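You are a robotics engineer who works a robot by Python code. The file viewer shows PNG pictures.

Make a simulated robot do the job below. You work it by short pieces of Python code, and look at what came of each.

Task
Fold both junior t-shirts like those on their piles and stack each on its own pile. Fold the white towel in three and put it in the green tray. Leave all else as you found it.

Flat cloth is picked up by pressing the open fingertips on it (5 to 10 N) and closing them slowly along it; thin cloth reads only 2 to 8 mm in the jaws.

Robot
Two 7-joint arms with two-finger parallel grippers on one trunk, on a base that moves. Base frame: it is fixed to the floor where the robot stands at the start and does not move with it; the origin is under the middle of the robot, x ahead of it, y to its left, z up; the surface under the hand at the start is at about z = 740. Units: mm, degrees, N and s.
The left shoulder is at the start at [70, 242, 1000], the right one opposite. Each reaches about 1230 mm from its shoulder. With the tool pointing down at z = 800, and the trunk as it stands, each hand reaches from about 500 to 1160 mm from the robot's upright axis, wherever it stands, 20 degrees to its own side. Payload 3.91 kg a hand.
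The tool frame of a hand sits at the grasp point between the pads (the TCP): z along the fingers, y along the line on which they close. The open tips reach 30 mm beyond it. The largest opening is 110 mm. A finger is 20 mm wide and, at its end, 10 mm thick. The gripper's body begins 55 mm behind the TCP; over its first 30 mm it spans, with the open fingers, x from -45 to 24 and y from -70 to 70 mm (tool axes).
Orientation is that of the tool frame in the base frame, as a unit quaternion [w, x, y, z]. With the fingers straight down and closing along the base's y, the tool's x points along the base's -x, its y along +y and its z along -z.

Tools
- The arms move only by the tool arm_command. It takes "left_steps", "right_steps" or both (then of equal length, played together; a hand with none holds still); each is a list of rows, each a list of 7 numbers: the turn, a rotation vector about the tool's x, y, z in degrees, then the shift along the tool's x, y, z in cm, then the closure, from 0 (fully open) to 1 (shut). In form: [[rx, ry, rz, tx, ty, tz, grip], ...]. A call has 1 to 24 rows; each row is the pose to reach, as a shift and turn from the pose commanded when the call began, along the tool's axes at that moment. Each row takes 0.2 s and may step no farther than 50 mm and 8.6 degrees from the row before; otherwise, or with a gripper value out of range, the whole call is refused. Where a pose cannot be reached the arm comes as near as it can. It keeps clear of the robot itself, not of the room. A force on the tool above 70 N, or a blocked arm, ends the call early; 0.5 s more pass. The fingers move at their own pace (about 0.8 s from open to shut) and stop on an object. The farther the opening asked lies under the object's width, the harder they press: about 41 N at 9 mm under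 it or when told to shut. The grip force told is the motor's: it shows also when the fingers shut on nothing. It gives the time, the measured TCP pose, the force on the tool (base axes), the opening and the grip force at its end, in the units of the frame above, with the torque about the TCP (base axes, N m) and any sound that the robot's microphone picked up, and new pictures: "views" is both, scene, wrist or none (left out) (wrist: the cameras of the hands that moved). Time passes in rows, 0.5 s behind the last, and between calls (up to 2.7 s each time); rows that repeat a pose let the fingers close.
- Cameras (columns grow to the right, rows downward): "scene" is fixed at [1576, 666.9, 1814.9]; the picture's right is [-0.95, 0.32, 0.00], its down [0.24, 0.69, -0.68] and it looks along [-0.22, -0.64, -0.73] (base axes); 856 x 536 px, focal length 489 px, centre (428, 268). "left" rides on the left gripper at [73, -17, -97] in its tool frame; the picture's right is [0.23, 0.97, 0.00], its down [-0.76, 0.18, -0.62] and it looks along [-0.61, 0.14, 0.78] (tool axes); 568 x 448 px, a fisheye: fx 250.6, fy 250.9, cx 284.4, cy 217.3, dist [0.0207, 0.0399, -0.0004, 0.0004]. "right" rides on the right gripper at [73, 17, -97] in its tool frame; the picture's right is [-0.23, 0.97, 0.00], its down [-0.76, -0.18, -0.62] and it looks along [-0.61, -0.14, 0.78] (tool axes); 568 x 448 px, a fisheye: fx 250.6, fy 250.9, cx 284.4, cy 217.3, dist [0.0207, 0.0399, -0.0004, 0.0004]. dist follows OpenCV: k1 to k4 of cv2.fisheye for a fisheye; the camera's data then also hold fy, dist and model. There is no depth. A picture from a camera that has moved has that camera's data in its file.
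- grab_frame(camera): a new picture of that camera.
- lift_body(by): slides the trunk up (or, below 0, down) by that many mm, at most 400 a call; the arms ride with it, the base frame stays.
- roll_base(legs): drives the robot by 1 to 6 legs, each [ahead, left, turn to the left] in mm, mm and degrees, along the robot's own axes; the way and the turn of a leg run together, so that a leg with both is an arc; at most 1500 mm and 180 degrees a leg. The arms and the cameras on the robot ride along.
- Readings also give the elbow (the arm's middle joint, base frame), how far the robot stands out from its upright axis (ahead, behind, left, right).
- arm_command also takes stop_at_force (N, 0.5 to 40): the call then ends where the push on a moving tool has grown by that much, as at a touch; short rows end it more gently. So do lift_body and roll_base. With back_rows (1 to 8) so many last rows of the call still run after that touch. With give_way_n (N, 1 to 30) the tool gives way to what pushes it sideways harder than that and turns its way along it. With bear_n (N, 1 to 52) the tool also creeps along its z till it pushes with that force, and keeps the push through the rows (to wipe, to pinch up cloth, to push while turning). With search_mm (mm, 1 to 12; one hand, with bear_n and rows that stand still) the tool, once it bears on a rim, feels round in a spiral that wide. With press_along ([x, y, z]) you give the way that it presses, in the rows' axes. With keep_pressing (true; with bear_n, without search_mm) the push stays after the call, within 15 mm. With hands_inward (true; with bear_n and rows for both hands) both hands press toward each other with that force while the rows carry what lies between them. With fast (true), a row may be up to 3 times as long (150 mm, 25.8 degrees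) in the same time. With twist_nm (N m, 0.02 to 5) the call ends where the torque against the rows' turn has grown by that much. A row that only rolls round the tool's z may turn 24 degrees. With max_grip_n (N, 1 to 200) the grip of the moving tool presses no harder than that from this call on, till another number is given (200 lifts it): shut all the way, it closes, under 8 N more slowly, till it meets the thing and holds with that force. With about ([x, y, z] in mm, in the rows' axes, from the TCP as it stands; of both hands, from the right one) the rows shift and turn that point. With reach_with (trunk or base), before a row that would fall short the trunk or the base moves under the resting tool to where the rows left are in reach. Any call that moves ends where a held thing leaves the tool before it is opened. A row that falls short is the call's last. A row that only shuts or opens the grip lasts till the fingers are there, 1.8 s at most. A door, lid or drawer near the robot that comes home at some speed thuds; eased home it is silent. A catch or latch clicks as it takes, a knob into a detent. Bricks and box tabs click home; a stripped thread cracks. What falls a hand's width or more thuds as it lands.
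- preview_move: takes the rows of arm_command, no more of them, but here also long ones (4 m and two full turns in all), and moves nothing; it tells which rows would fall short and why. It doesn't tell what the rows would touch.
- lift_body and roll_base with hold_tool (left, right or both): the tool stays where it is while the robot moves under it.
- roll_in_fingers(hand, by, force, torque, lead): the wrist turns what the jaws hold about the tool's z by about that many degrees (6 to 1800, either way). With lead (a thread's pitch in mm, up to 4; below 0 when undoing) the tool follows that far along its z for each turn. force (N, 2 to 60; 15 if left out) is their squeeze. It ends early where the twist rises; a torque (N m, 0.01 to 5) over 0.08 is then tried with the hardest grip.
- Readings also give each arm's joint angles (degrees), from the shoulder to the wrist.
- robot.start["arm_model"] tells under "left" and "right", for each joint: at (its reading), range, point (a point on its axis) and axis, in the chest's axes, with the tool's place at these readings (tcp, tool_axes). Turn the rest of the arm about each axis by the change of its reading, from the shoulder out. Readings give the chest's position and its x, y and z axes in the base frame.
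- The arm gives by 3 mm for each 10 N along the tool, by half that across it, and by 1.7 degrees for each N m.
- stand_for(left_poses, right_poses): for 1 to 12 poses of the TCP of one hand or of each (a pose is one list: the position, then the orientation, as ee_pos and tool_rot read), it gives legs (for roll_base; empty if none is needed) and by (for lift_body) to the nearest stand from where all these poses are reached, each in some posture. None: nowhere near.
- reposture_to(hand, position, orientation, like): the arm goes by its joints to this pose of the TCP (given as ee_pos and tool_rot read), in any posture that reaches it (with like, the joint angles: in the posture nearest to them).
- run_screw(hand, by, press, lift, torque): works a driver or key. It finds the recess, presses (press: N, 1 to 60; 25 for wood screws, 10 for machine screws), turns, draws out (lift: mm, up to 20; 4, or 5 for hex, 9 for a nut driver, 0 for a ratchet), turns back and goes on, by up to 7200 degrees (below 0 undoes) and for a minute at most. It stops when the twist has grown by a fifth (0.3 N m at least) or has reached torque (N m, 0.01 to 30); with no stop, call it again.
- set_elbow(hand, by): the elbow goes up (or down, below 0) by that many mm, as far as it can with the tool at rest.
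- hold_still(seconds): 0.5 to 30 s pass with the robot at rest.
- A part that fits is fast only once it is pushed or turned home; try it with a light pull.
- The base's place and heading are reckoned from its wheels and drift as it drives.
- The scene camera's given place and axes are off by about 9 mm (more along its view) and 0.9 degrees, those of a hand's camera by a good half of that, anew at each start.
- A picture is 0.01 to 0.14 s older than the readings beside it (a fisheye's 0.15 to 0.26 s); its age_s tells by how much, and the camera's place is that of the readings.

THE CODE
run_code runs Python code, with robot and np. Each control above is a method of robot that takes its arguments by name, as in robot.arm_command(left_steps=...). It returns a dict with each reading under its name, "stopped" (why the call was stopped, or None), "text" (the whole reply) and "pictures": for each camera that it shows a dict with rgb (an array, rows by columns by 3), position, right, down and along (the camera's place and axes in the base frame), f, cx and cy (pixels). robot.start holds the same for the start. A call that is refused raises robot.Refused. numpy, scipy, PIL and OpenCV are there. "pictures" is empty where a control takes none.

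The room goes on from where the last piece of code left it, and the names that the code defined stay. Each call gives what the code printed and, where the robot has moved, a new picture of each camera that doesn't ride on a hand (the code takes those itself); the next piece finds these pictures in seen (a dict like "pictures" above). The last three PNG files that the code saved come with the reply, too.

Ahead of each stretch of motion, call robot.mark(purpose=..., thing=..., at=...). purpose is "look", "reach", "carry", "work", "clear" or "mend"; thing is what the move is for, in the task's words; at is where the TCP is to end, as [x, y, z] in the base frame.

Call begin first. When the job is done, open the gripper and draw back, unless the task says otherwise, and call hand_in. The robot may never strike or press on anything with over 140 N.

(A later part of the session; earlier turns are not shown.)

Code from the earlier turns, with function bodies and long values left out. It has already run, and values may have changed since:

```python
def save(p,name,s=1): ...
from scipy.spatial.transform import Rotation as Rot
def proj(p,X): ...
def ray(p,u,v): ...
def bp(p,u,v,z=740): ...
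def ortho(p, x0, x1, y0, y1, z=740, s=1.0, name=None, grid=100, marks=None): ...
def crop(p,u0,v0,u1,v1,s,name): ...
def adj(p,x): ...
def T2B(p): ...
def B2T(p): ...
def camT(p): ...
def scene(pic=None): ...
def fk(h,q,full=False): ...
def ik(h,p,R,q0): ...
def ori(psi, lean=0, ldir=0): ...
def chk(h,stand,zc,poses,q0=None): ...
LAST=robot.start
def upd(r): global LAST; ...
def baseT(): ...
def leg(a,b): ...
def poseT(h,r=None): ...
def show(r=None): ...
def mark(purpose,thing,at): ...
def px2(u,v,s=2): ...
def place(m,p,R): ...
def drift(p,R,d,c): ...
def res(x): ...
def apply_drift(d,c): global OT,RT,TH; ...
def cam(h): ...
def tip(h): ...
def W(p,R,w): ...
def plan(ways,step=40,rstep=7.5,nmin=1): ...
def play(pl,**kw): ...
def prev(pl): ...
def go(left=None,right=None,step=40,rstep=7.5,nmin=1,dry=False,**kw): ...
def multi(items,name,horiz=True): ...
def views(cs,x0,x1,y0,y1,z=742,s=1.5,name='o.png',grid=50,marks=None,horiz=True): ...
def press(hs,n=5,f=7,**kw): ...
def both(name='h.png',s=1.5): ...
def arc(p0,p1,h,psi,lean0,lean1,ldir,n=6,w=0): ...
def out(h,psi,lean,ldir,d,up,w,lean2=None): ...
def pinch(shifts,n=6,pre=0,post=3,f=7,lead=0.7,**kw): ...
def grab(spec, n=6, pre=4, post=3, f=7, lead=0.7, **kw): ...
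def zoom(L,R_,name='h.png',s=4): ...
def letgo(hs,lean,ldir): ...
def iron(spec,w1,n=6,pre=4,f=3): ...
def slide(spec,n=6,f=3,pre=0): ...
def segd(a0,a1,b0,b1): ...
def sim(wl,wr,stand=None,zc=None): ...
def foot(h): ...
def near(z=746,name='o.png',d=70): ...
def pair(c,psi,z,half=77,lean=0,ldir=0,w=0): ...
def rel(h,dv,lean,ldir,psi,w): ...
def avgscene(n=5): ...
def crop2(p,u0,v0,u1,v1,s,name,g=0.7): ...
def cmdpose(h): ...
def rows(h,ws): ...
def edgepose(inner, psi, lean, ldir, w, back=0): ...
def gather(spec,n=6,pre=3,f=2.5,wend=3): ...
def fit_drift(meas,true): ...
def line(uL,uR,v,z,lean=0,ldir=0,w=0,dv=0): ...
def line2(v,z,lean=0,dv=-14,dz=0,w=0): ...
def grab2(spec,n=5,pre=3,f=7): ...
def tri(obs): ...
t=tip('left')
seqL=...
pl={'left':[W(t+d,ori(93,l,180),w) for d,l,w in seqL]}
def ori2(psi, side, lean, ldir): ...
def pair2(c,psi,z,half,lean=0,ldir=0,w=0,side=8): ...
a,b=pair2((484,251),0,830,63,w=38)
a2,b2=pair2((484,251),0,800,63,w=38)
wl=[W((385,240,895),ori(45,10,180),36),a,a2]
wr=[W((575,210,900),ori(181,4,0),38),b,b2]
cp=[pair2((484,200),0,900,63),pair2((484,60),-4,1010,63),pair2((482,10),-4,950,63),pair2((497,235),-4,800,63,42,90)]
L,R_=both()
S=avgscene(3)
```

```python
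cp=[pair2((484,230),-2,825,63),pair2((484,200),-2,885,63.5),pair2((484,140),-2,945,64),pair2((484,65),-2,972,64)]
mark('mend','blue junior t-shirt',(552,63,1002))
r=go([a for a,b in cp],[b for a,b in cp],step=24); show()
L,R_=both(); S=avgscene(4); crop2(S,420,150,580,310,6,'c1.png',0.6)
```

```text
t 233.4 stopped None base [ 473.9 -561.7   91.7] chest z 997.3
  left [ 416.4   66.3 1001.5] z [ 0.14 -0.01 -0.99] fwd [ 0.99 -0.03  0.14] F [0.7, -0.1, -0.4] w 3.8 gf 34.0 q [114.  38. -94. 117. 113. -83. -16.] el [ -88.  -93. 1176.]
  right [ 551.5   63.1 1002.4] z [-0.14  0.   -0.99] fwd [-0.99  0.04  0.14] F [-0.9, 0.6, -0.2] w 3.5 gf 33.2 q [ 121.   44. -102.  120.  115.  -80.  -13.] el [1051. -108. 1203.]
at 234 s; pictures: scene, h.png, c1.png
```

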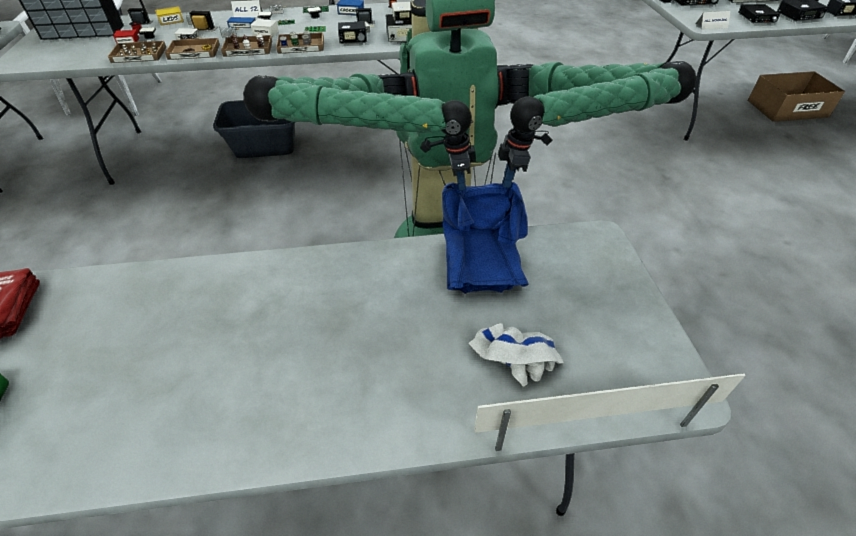

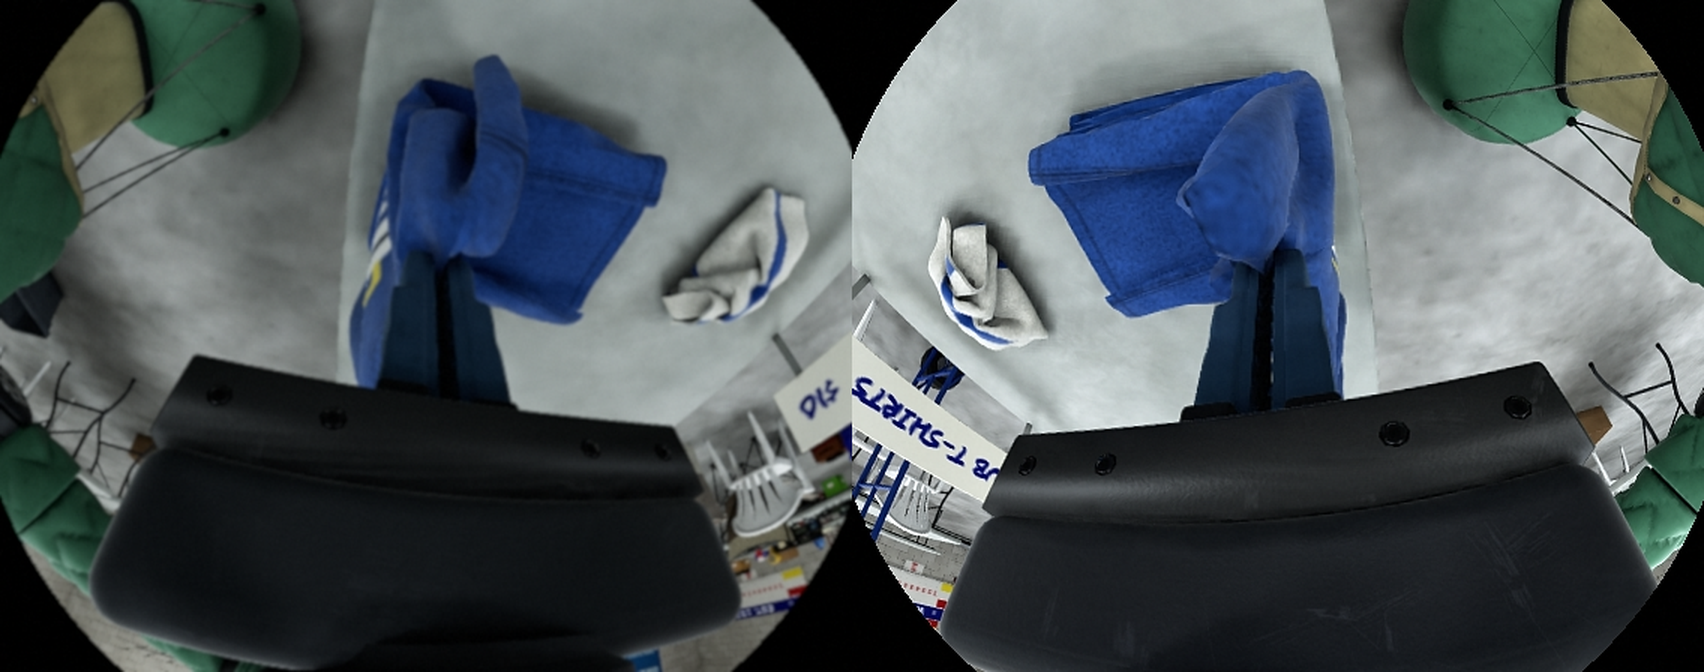

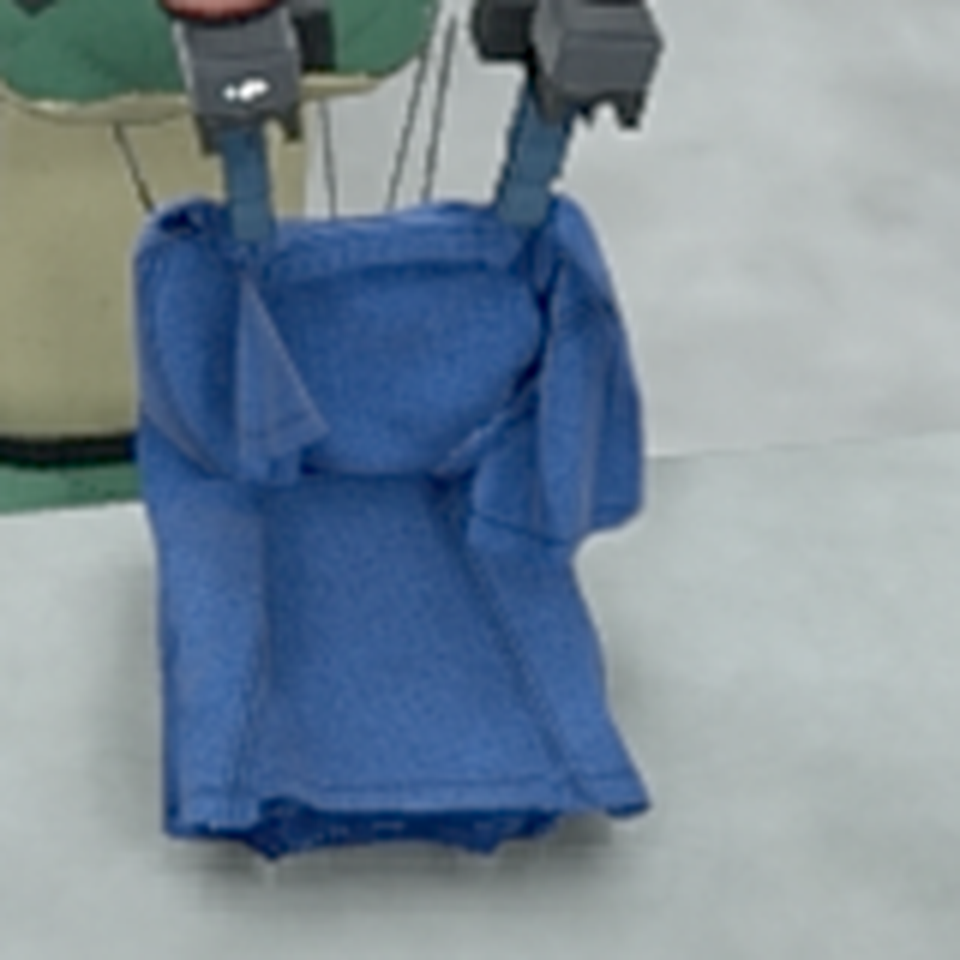

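```python
mark('mend','blue junior t-shirt',(552,63,1320))
r=upd(robot.lift_body(by=315)); show()
S=avgscene(3); crop2(S,400,40,620,310,4,'c0.png',0.6)
mark('mend','blue junior t-shirt',(1078,140,1320))
r=upd(robot.roll_base(legs=[leg(baseT(),(990,-485,90))])); show()
L,R_=both(); S=avgscene(4); crop2(S,180,40,420,310,4,'c1.png',0.6)
```

```text
t 239.0 stopped None base [ 473.9 -561.7   91.7] chest z 1312.5
  left [ 416.1   67.3 1315.1] z [ 0.14 -0.01 -0.99] fwd [ 0.99 -0.03  0.14] F [0.7, -0.1, -0.6] w 3.8 gf 34.4 q [114.  38. -94. 117. 113. -83. -15.] el [ -88.  -94. 1491.]
  right [ 551.7   64.  1316.4] z [-0.14  0.   -0.99] fwd [-0.99  0.04  0.14] F [-0.8, 0.0, -0.5] w 3.5 gf 33.3 q [ 121.   44. -102.  120.  115.  -80.  -13.] el [1052. -109. 1518.]
t 242.6 stopped None base [ 978.3 -487.8   89.5] chest z 1312.5
  left [ 945.4  139.  1315.6] z [ 0.14 -0.01 -0.99] fwd [ 0.99 -0.07  0.14] F [1.0, 0.4, -0.6] w 3.8 gf 34.2 q [114.  39. -94. 118. 113. -83. -15.] el [ 431.   -4. 1490.]
  right [1080.8  130.6 1316.8] z [-0.14  0.01 -0.99] fwd [-0.99  0.07  0.14] F [-0.7, 0.0, 0.0] w 3.5 gf 32.8 q [ 121.   44. -102.  120.  115.  -80.  -12.] el [1571.  -59. 1519.]
at 244 s; pictures: scene, c0.png, h.png, c1.png
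```

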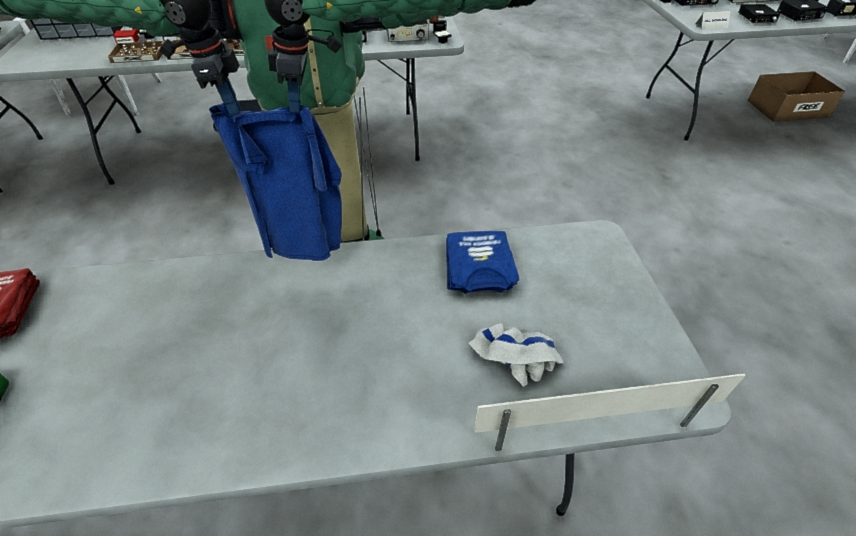

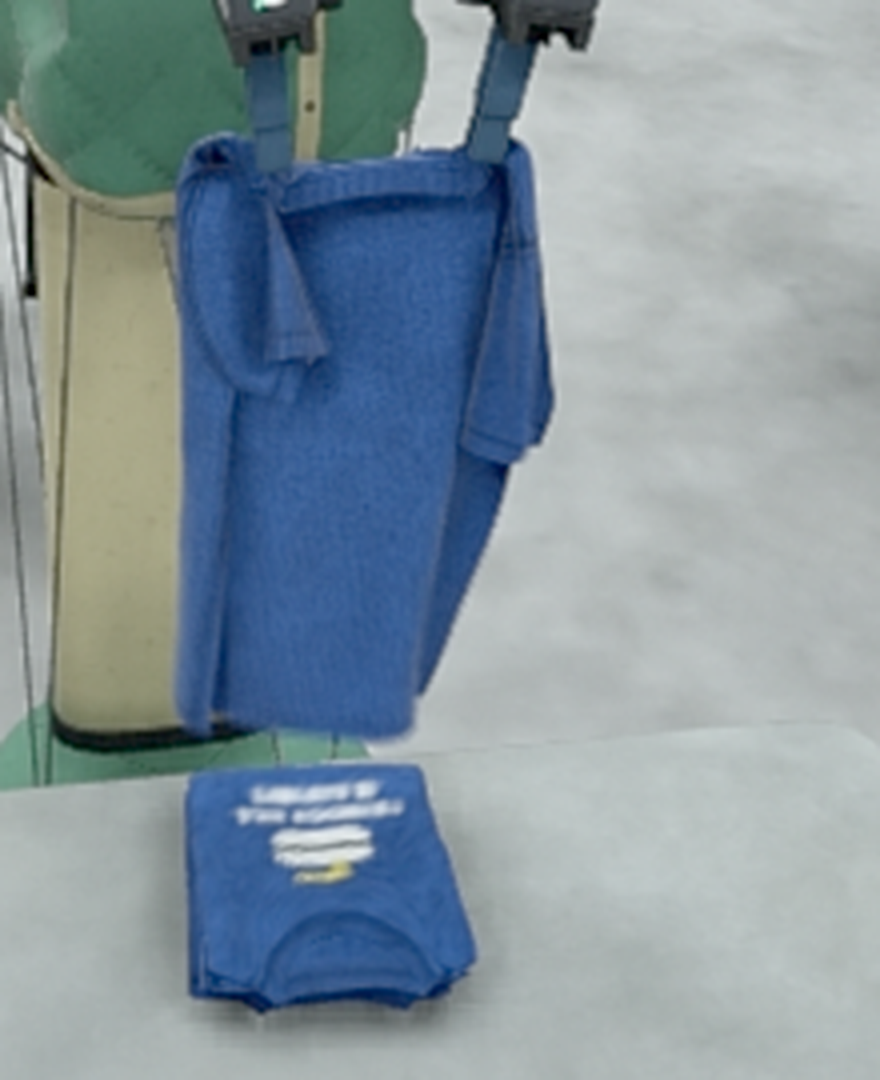

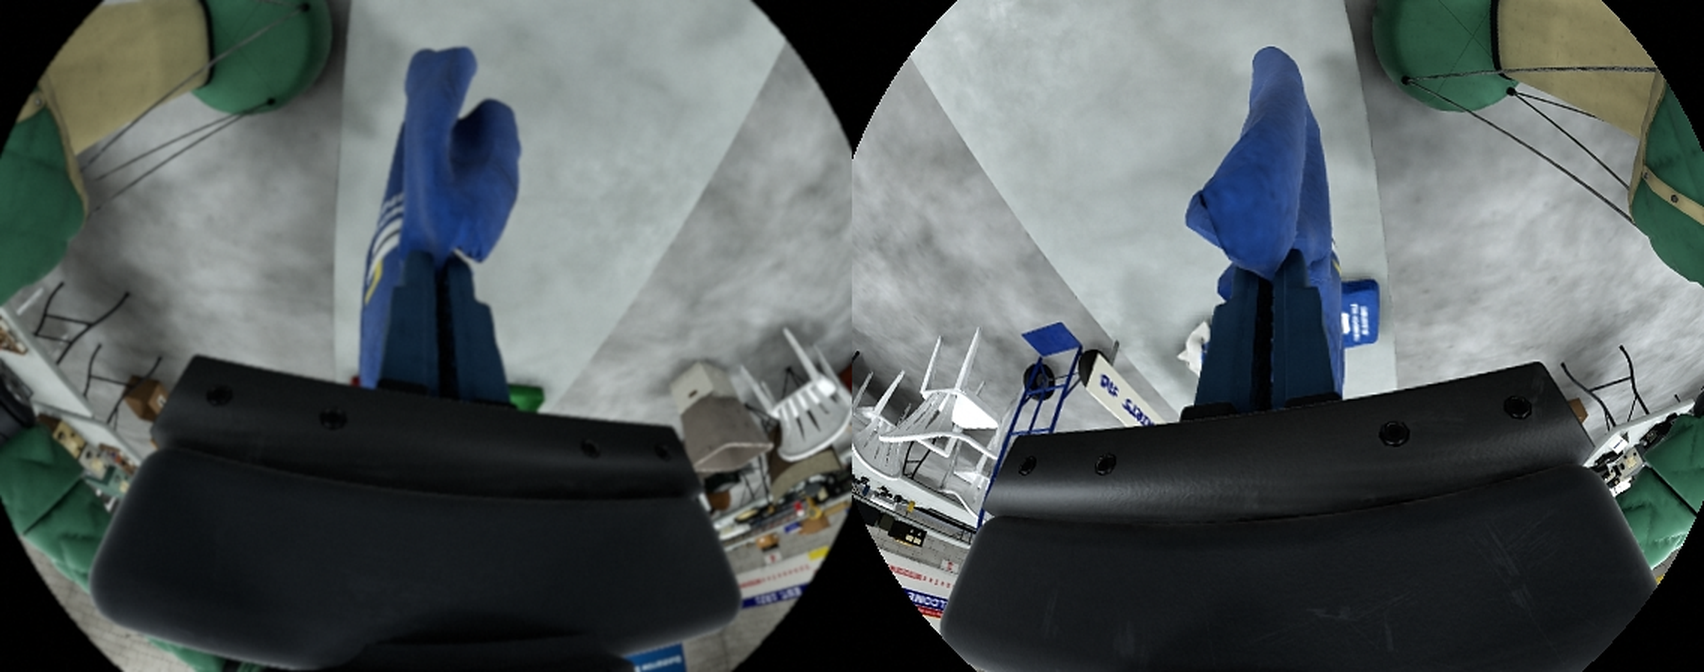

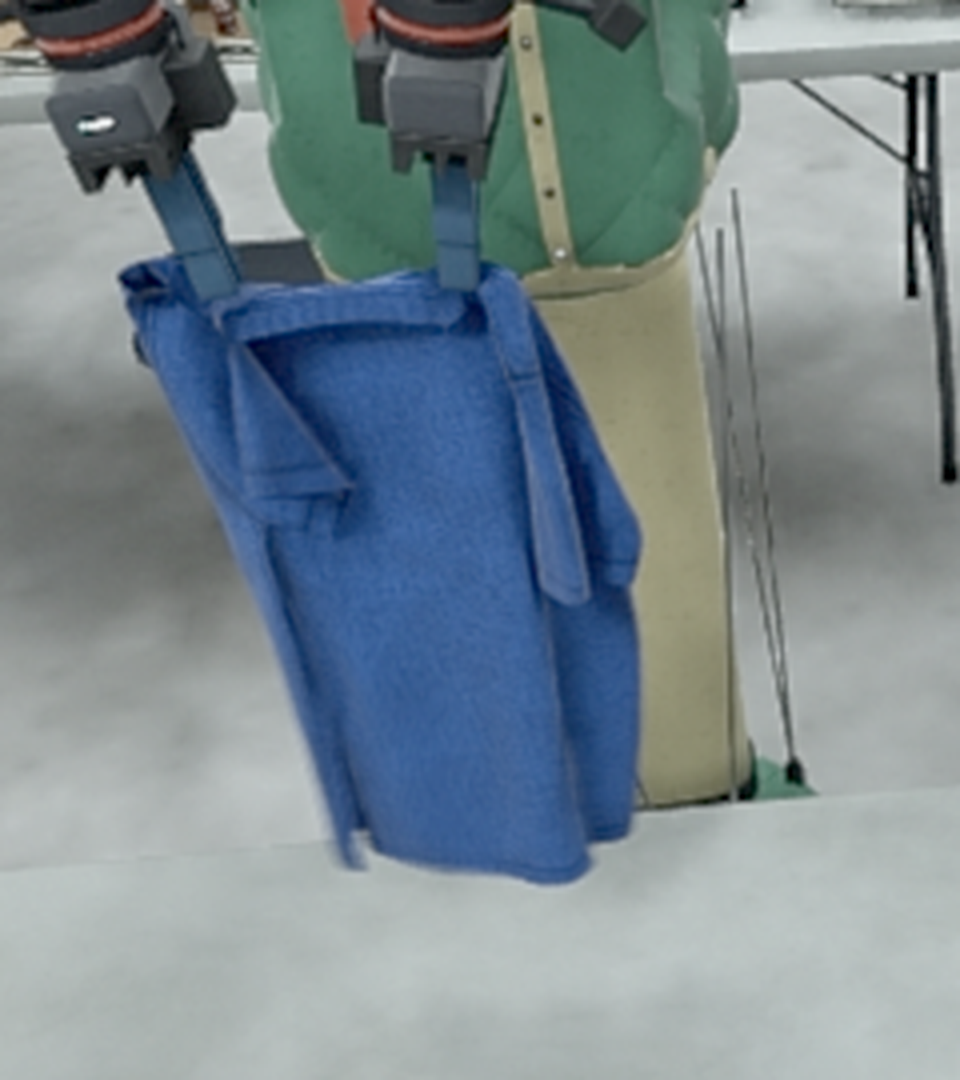

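```python
import inspect, time
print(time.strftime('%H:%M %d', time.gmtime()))
show()
S=scene()
L,R=both('hang0')
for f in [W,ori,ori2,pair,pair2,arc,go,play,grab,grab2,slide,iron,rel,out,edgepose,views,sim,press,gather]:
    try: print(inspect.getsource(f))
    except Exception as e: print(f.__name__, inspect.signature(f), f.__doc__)
```

```text
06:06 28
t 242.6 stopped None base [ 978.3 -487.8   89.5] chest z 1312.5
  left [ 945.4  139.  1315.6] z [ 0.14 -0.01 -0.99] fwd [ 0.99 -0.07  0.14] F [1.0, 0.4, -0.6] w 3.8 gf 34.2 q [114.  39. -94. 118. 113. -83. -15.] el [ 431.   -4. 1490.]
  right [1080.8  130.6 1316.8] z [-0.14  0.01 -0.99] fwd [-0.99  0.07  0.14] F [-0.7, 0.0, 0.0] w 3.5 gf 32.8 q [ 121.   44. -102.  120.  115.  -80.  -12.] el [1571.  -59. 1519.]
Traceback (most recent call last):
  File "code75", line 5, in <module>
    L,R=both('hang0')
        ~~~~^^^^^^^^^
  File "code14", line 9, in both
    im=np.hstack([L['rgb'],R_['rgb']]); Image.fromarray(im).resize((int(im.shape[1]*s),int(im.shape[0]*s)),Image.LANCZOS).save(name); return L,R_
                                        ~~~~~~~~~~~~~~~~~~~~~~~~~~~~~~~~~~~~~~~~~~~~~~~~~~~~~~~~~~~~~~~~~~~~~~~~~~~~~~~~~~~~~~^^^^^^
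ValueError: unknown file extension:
at 247 s; pictures: none, as the robot has not moved
```

```python
L,R=both('hang0.png')
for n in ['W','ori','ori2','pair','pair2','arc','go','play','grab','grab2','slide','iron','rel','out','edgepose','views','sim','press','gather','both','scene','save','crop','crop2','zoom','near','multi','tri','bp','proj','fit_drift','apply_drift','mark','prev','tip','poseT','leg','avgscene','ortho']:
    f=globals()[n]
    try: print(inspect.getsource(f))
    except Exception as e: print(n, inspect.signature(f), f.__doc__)
```

```text
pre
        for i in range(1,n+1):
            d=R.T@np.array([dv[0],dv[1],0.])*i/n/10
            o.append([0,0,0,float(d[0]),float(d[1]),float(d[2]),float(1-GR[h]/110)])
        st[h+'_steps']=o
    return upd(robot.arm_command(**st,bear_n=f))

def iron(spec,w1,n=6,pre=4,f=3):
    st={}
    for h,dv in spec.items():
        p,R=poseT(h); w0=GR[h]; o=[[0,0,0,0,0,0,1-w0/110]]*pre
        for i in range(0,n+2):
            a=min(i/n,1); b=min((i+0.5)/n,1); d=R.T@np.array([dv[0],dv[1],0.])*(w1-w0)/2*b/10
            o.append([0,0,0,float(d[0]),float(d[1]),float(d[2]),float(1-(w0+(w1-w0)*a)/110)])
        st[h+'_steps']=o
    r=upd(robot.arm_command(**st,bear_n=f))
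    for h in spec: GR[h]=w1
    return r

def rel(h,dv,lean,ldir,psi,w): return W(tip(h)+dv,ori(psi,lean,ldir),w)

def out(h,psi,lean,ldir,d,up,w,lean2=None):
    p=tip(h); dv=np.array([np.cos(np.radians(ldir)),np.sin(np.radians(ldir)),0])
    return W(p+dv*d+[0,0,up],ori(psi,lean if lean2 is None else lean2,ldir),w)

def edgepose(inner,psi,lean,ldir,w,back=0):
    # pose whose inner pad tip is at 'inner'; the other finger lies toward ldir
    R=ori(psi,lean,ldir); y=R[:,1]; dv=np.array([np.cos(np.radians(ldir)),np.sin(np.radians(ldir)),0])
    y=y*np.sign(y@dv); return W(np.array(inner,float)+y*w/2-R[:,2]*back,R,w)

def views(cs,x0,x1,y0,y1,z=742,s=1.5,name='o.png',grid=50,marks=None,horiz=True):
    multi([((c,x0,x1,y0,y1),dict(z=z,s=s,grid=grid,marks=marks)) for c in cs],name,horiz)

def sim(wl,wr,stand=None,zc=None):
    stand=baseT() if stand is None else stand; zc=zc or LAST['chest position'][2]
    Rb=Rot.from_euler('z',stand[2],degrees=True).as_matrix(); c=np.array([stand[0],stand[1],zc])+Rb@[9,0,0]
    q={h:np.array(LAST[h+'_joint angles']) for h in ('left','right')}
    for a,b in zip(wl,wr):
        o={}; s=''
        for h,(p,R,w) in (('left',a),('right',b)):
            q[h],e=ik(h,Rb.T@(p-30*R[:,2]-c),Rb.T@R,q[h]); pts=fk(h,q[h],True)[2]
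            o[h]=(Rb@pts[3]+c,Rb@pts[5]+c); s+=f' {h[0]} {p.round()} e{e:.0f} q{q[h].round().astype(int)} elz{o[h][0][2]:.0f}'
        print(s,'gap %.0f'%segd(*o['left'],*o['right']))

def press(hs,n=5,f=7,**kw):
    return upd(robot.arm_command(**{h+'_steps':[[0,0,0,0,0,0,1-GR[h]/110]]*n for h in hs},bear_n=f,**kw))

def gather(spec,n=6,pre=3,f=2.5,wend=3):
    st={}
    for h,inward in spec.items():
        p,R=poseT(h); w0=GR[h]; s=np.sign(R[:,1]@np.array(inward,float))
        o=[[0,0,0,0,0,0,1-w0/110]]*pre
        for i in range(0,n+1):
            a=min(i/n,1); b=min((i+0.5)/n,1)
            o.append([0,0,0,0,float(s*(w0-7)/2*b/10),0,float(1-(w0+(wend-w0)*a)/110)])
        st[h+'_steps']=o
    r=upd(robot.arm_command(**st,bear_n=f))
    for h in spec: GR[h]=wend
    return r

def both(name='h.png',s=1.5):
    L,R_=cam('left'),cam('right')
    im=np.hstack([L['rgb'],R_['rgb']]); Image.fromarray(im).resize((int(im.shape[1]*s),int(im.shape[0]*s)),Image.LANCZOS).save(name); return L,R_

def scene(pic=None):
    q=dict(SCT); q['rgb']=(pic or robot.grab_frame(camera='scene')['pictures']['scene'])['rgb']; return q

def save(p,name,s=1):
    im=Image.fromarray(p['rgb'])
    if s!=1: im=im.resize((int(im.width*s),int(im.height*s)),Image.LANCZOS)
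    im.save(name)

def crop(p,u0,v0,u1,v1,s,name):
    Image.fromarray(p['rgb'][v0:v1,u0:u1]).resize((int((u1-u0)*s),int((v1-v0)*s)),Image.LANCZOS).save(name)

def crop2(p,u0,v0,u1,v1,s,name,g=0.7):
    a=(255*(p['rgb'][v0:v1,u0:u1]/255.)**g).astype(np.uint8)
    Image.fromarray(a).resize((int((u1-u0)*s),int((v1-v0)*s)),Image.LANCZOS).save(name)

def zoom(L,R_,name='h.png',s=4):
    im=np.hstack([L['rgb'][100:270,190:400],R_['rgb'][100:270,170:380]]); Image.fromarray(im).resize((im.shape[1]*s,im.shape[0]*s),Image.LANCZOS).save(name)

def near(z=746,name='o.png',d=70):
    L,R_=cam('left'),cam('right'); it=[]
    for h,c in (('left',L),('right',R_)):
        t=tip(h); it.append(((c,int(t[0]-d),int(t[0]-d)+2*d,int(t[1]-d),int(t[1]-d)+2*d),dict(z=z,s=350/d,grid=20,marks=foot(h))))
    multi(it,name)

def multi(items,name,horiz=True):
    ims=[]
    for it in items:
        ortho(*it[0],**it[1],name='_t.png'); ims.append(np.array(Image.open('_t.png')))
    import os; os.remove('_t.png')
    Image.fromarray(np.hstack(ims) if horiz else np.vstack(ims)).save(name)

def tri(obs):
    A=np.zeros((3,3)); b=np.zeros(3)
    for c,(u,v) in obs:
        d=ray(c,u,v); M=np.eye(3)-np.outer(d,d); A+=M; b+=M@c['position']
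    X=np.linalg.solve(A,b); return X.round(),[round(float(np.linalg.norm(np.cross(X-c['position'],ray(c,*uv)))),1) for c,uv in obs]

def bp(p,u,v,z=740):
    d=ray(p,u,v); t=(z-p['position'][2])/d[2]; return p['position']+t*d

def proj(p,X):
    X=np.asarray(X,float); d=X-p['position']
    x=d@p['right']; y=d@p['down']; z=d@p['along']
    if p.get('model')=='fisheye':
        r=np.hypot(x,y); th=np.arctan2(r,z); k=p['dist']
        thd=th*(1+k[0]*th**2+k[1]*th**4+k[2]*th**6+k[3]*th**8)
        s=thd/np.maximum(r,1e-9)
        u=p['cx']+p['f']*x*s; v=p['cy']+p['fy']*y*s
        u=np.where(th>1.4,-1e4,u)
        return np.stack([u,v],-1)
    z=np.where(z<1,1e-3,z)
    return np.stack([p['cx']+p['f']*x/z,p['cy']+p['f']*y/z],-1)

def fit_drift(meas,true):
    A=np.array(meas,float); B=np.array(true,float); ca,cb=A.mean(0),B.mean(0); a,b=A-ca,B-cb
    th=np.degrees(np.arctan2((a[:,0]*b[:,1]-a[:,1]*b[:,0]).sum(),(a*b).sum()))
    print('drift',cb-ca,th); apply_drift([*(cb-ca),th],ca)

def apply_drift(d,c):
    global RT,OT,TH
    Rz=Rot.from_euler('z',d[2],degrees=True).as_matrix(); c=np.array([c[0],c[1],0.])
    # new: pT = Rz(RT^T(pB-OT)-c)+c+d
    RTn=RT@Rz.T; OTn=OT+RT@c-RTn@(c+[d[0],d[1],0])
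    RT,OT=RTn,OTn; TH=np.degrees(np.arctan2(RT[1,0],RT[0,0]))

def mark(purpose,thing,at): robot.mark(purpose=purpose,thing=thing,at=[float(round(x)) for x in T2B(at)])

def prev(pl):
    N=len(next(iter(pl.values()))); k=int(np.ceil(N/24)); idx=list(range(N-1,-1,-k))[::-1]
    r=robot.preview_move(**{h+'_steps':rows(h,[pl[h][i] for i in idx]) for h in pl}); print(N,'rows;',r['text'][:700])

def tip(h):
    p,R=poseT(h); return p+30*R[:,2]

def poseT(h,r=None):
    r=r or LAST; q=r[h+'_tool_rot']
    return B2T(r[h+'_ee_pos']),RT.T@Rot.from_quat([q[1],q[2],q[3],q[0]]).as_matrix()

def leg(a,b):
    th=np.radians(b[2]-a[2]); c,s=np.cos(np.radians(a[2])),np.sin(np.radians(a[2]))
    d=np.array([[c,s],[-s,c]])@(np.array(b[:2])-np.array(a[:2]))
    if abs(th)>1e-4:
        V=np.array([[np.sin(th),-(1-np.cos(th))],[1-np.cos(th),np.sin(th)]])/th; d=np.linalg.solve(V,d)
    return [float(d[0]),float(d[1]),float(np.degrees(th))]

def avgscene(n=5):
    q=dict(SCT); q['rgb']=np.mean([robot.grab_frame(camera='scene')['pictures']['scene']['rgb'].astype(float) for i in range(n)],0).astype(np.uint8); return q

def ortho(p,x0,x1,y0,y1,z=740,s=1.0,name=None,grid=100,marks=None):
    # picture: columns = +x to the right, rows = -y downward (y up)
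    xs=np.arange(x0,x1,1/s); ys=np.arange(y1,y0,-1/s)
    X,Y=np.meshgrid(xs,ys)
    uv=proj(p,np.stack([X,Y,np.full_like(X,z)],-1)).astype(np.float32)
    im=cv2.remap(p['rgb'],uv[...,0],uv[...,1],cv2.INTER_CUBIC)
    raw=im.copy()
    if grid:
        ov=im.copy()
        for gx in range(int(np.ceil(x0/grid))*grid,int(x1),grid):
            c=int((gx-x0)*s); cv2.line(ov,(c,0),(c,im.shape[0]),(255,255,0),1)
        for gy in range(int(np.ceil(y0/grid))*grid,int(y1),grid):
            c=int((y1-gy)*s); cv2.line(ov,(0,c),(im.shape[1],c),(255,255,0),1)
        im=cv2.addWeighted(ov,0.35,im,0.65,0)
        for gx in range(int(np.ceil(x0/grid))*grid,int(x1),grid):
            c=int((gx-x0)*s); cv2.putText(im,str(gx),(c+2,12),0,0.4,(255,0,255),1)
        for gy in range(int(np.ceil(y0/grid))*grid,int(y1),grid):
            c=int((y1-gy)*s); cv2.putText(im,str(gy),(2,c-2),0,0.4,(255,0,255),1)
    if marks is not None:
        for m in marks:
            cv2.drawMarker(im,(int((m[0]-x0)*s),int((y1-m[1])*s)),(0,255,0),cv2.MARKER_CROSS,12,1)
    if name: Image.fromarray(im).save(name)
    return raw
at 250 s; pictures: hang0.png
```

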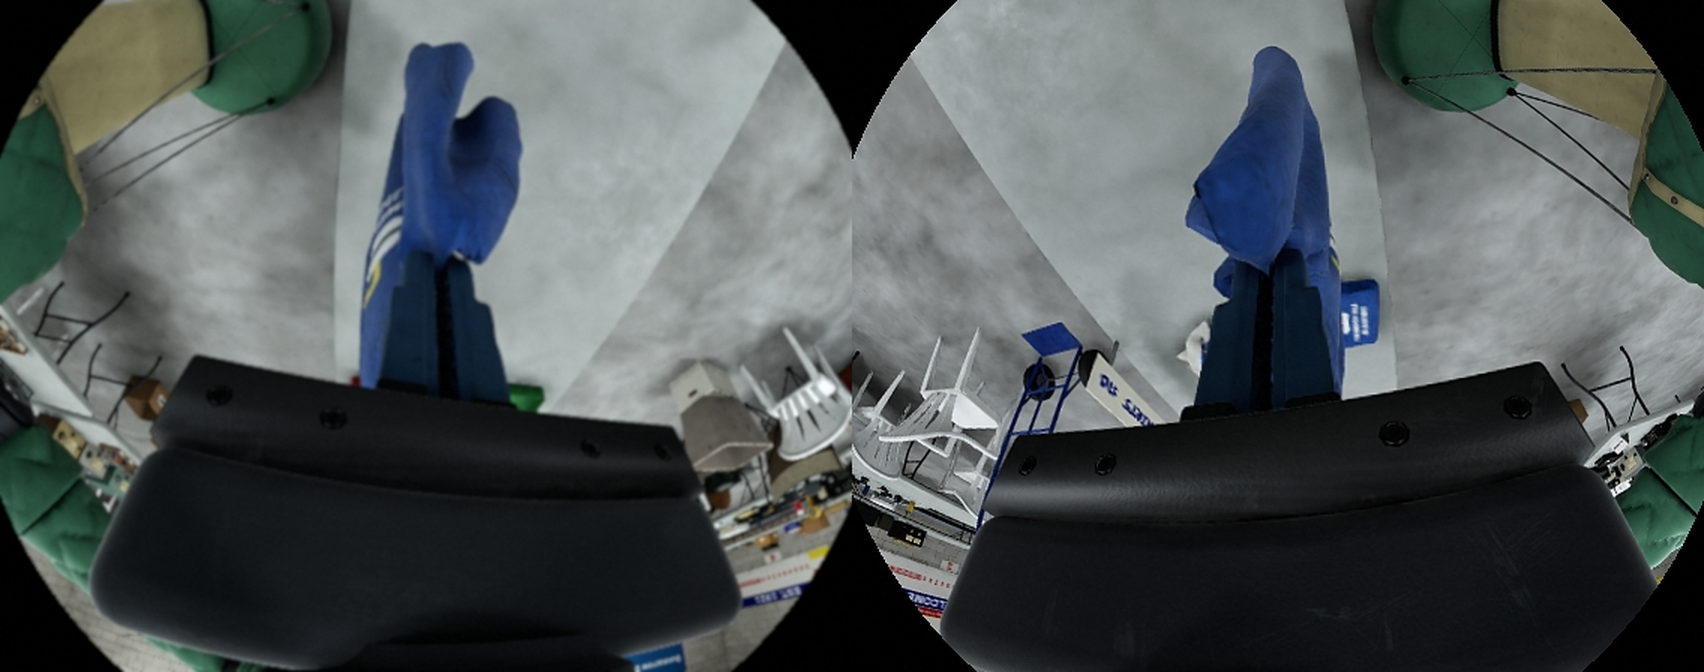

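```python
S=avgscene(4); save(S,'s.png',2)
uv=proj(S,np.array([[1010,135,1290],[1010,135,800.]])); print(uv)
u,v=uv.mean(0).astype(int); crop2(S,u-110,v-110,u+110,v+110,4,'c.png')
```

```text
[[267.31754893 107.29616349]
 [307.50101562 262.92119013]]
at 253 s; pictures: s.png, c.png
```

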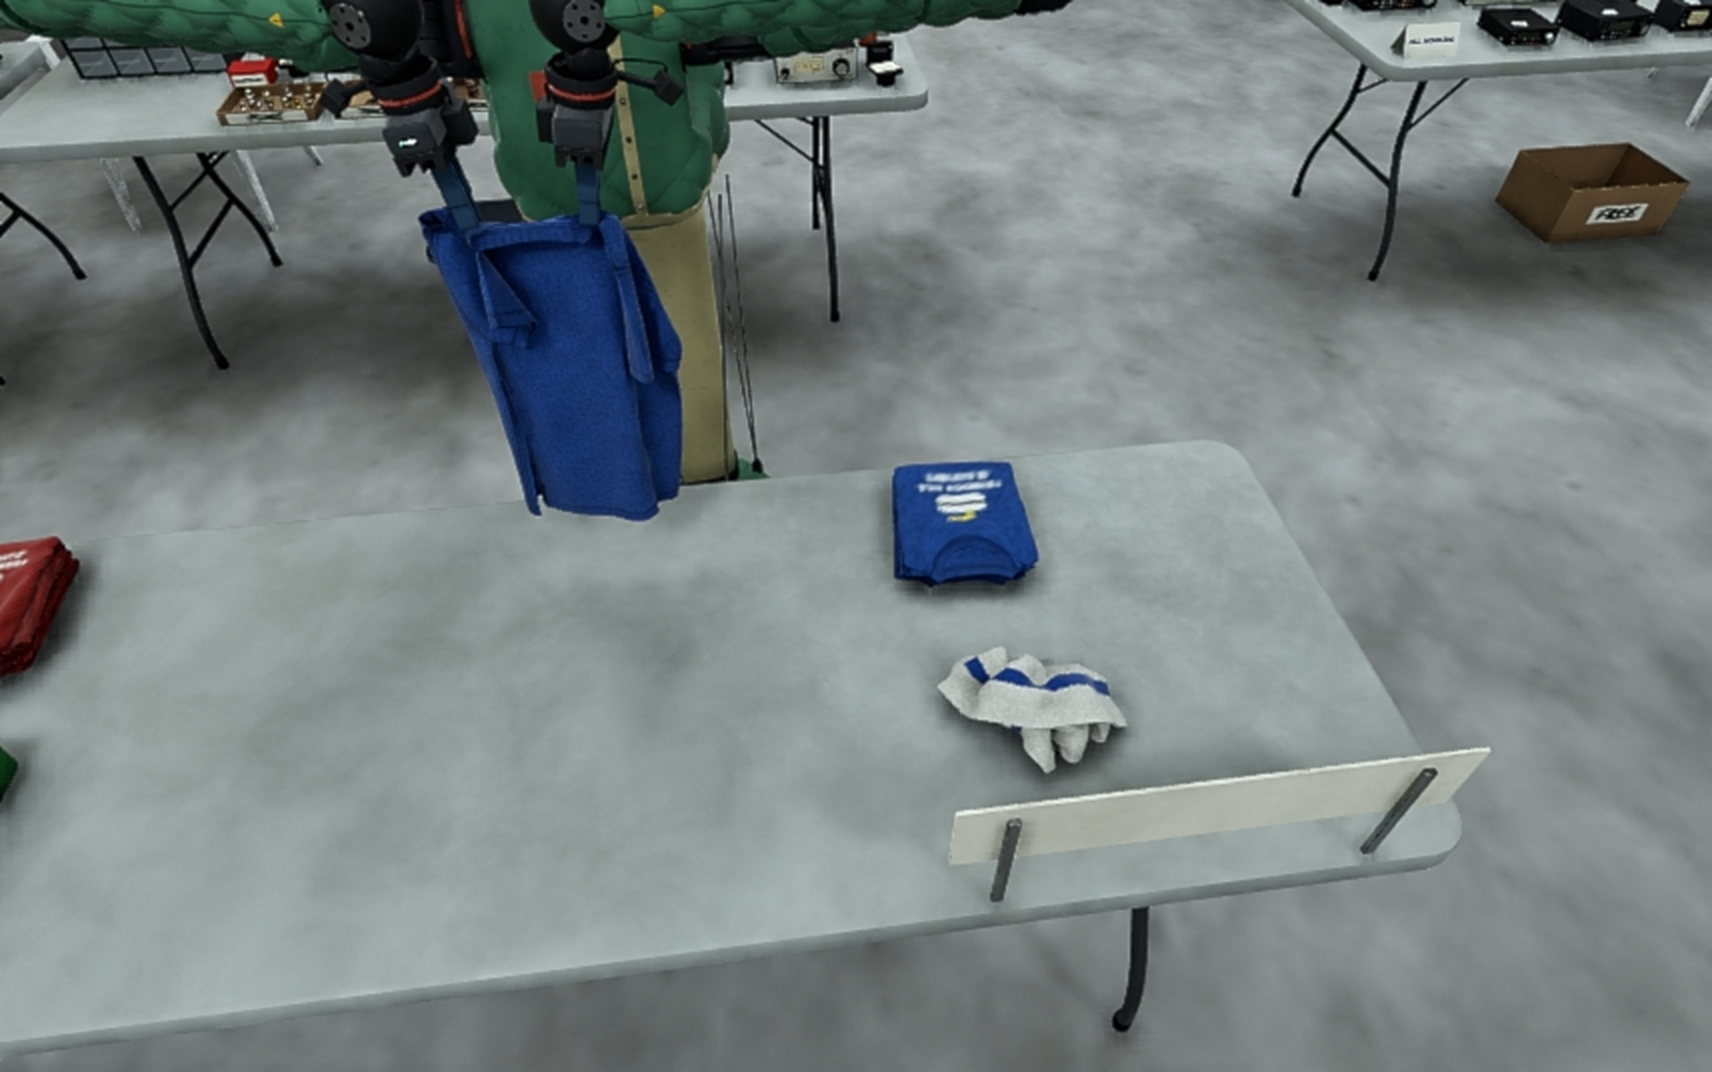

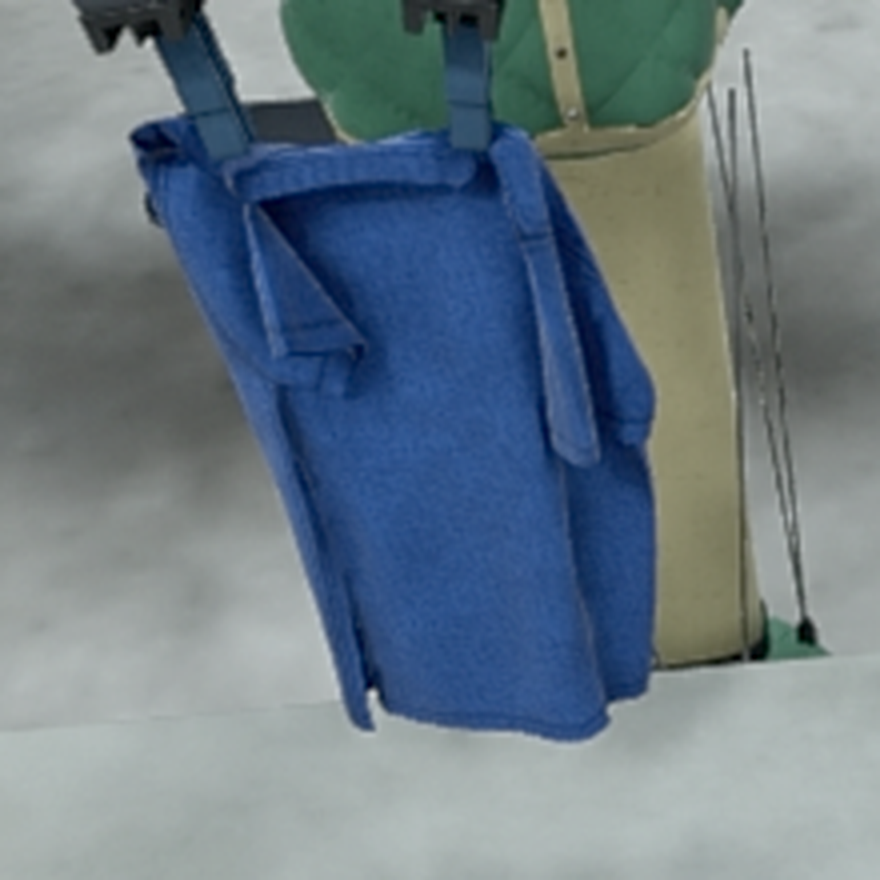

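```python
def P2(U,V,z,lean,psi=0,half=64,w=0): return pair2((U,V),psi,z,half,lean,-90,w)
path=[P2(1005,380,1285,12,-2),P2(1000,630,1250,28),P2(1000,610,1205,28),P2(1000,480,1075,30),P2(1000,330,925,35),P2(1000,200,810,40),P2(1000,120,760,42)]
wl=[p[0] for p in path]; wr=[p[1] for p in path]
sim(wl,wr)
go(left=wl,right=wr,step=35,dry=True)
print(LAST['text'][:1500])
```

```text
l [ 941.  382. 1285.] e0 q[109  30 -99  89 101 -79 -34] elz1475 r [1069.  378. 1285.] e0 q[ 114   33 -105   91  105  -75  -33] elz1499 gap 189
 l [ 936.  630. 1250.] e0 q[ 102   15 -101   52   94  -64  -53] elz1421 r [1064.  630. 1250.] e0 q[ 104   16 -106   53   98  -62  -56] elz1435 gap 189
 l [ 936.  610. 1205.] e0 q[ 101   18 -103   59   91  -61  -48] elz1408 r [1064.  610. 1205.] e0 q[ 103   19 -107   59   96  -59  -51] elz1424 gap 189
 l [ 936.  480. 1075.] e0 q[  97   28 -107   87   73  -56  -25] elz1369 r [1064.  480. 1075.] e0 q[ 100   30 -112   87   77  -52  -27] elz1393 gap 189
 l [936. 330. 925.] e0 q[  85   35 -108  107   43  -58   -1] elz1270 r [1064.  330.  925.] e0 q[  88   37 -112  108   44  -55   -2] elz1290 gap 189
 l [936. 200. 810.] e0 q[  73   37 -112  117   18  -66   13] elz1169 r [1064.  200.  810.] e0 q[  75   40 -114  118   17  -62   13] elz1187 gap 189
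 l [936. 120. 760.] e0 q[  66   37 -115  121    6  -71   19] elz1118 r [1064.  120.  760.] e0 q[  67   40 -117  122    5  -68   19] elz1135 gap 189
35 rows; every row is in reach
time_s: 242.6
left_ee_pos: [1546.6, -374.1, 1315.6]
left_tool_rot: [0.069, 0.154, 0.986, -0.012]
left_contact_force: [1.0, 0.4, -0.6]
left_wrist_torque: [-0.11, -0.05, -0.02]
left_grip_width: 3.8
left_grip_force: 34.2
left_joint angles: [113.8, 38.6, -94.5, 117.6, 112.9, -82.8, -15.4]
left_elbow: [1013.0, -392.0, 1490.0]
right_ee_pos: [1676.2, -414.2, 1316.8]
right_tool_rot: [-0.009, 0.985, -0.155, -0.068]
right_contact_force: [-0.7, 0.0, 0.0]
right_wrist_torque: [0.02, 0.06, 0.02]
right_grip_width: 3.5
right_grip_force: 32.8
right_joint angles: [120.6, 43.6, -102.0, 120.4, 115.1, -79.8, -12.4]
right_elbow: [2108.0, -714.0, 1519.0]
trunk travel left (down, up): [-758.0, 182.0]
robot x, y, heading: [1430.8, -991.0, 75.9]
stands out: [680.0, 270.0, 630.0, 680.0]
chest position: [1438.6, -979.4, 1312.5]
chest axes: [[0.2429, 0.97, -0.0097], [-0.97, 0.2429, 0.0031], [0.0054, 0.0086, 0.9999]]
at 256 s; pictures: scene
```

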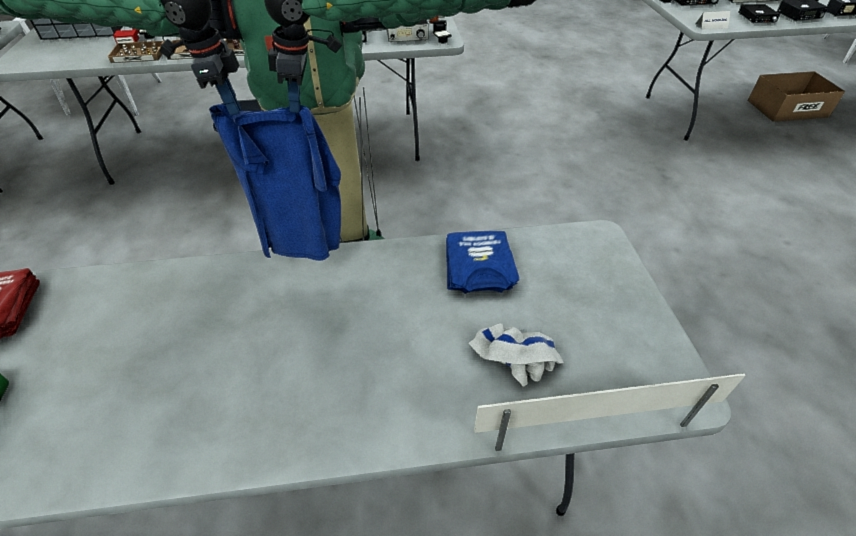

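```python
path=[P2(1005,380,1285,12,-2),P2(1000,620,1255,28),P2(1000,605,1205,28),P2(1000,475,1075,30),P2(1000,325,925,35),P2(1000,195,810,40),P2(1000,110,760,42)]
wl=[p[0] for p in path]; wr=[p[1] for p in path]
mark('mend','blue junior t-shirt',(1000,110,780))
go(left=wl,right=wr,step=35); show()
S=avgscene(4); L,R=both('h.png')
views([S],650,1350,0,700,z=745,s=1.5,name='o.png')
```

```text
t 265.1 stopped None base [ 980.1 -487.    89.6] chest z 1311.7
  left [932.2  92.1 779.9] z [ 0.14  0.66 -0.74] fwd [ 0.99 -0.09  0.1 ] F [0.7, 0.1, -0.2] w 3.8 gf 33.8 q [  70.   35. -120.  123.    6.  -73.   24.] el [ 457.   15. 1138.]
  right [1066.2   92.6  779.6] z [-0.14  0.67 -0.73] fwd [-0.99 -0.09  0.1 ] F [-0.7, 0.2, 0.3] w 3.5 gf 32.6 q [  73.   38. -123.  124.    4.  -70.   25.] el [1531.   -2. 1160.]
at 265 s; pictures: scene, h.png, o.png
```

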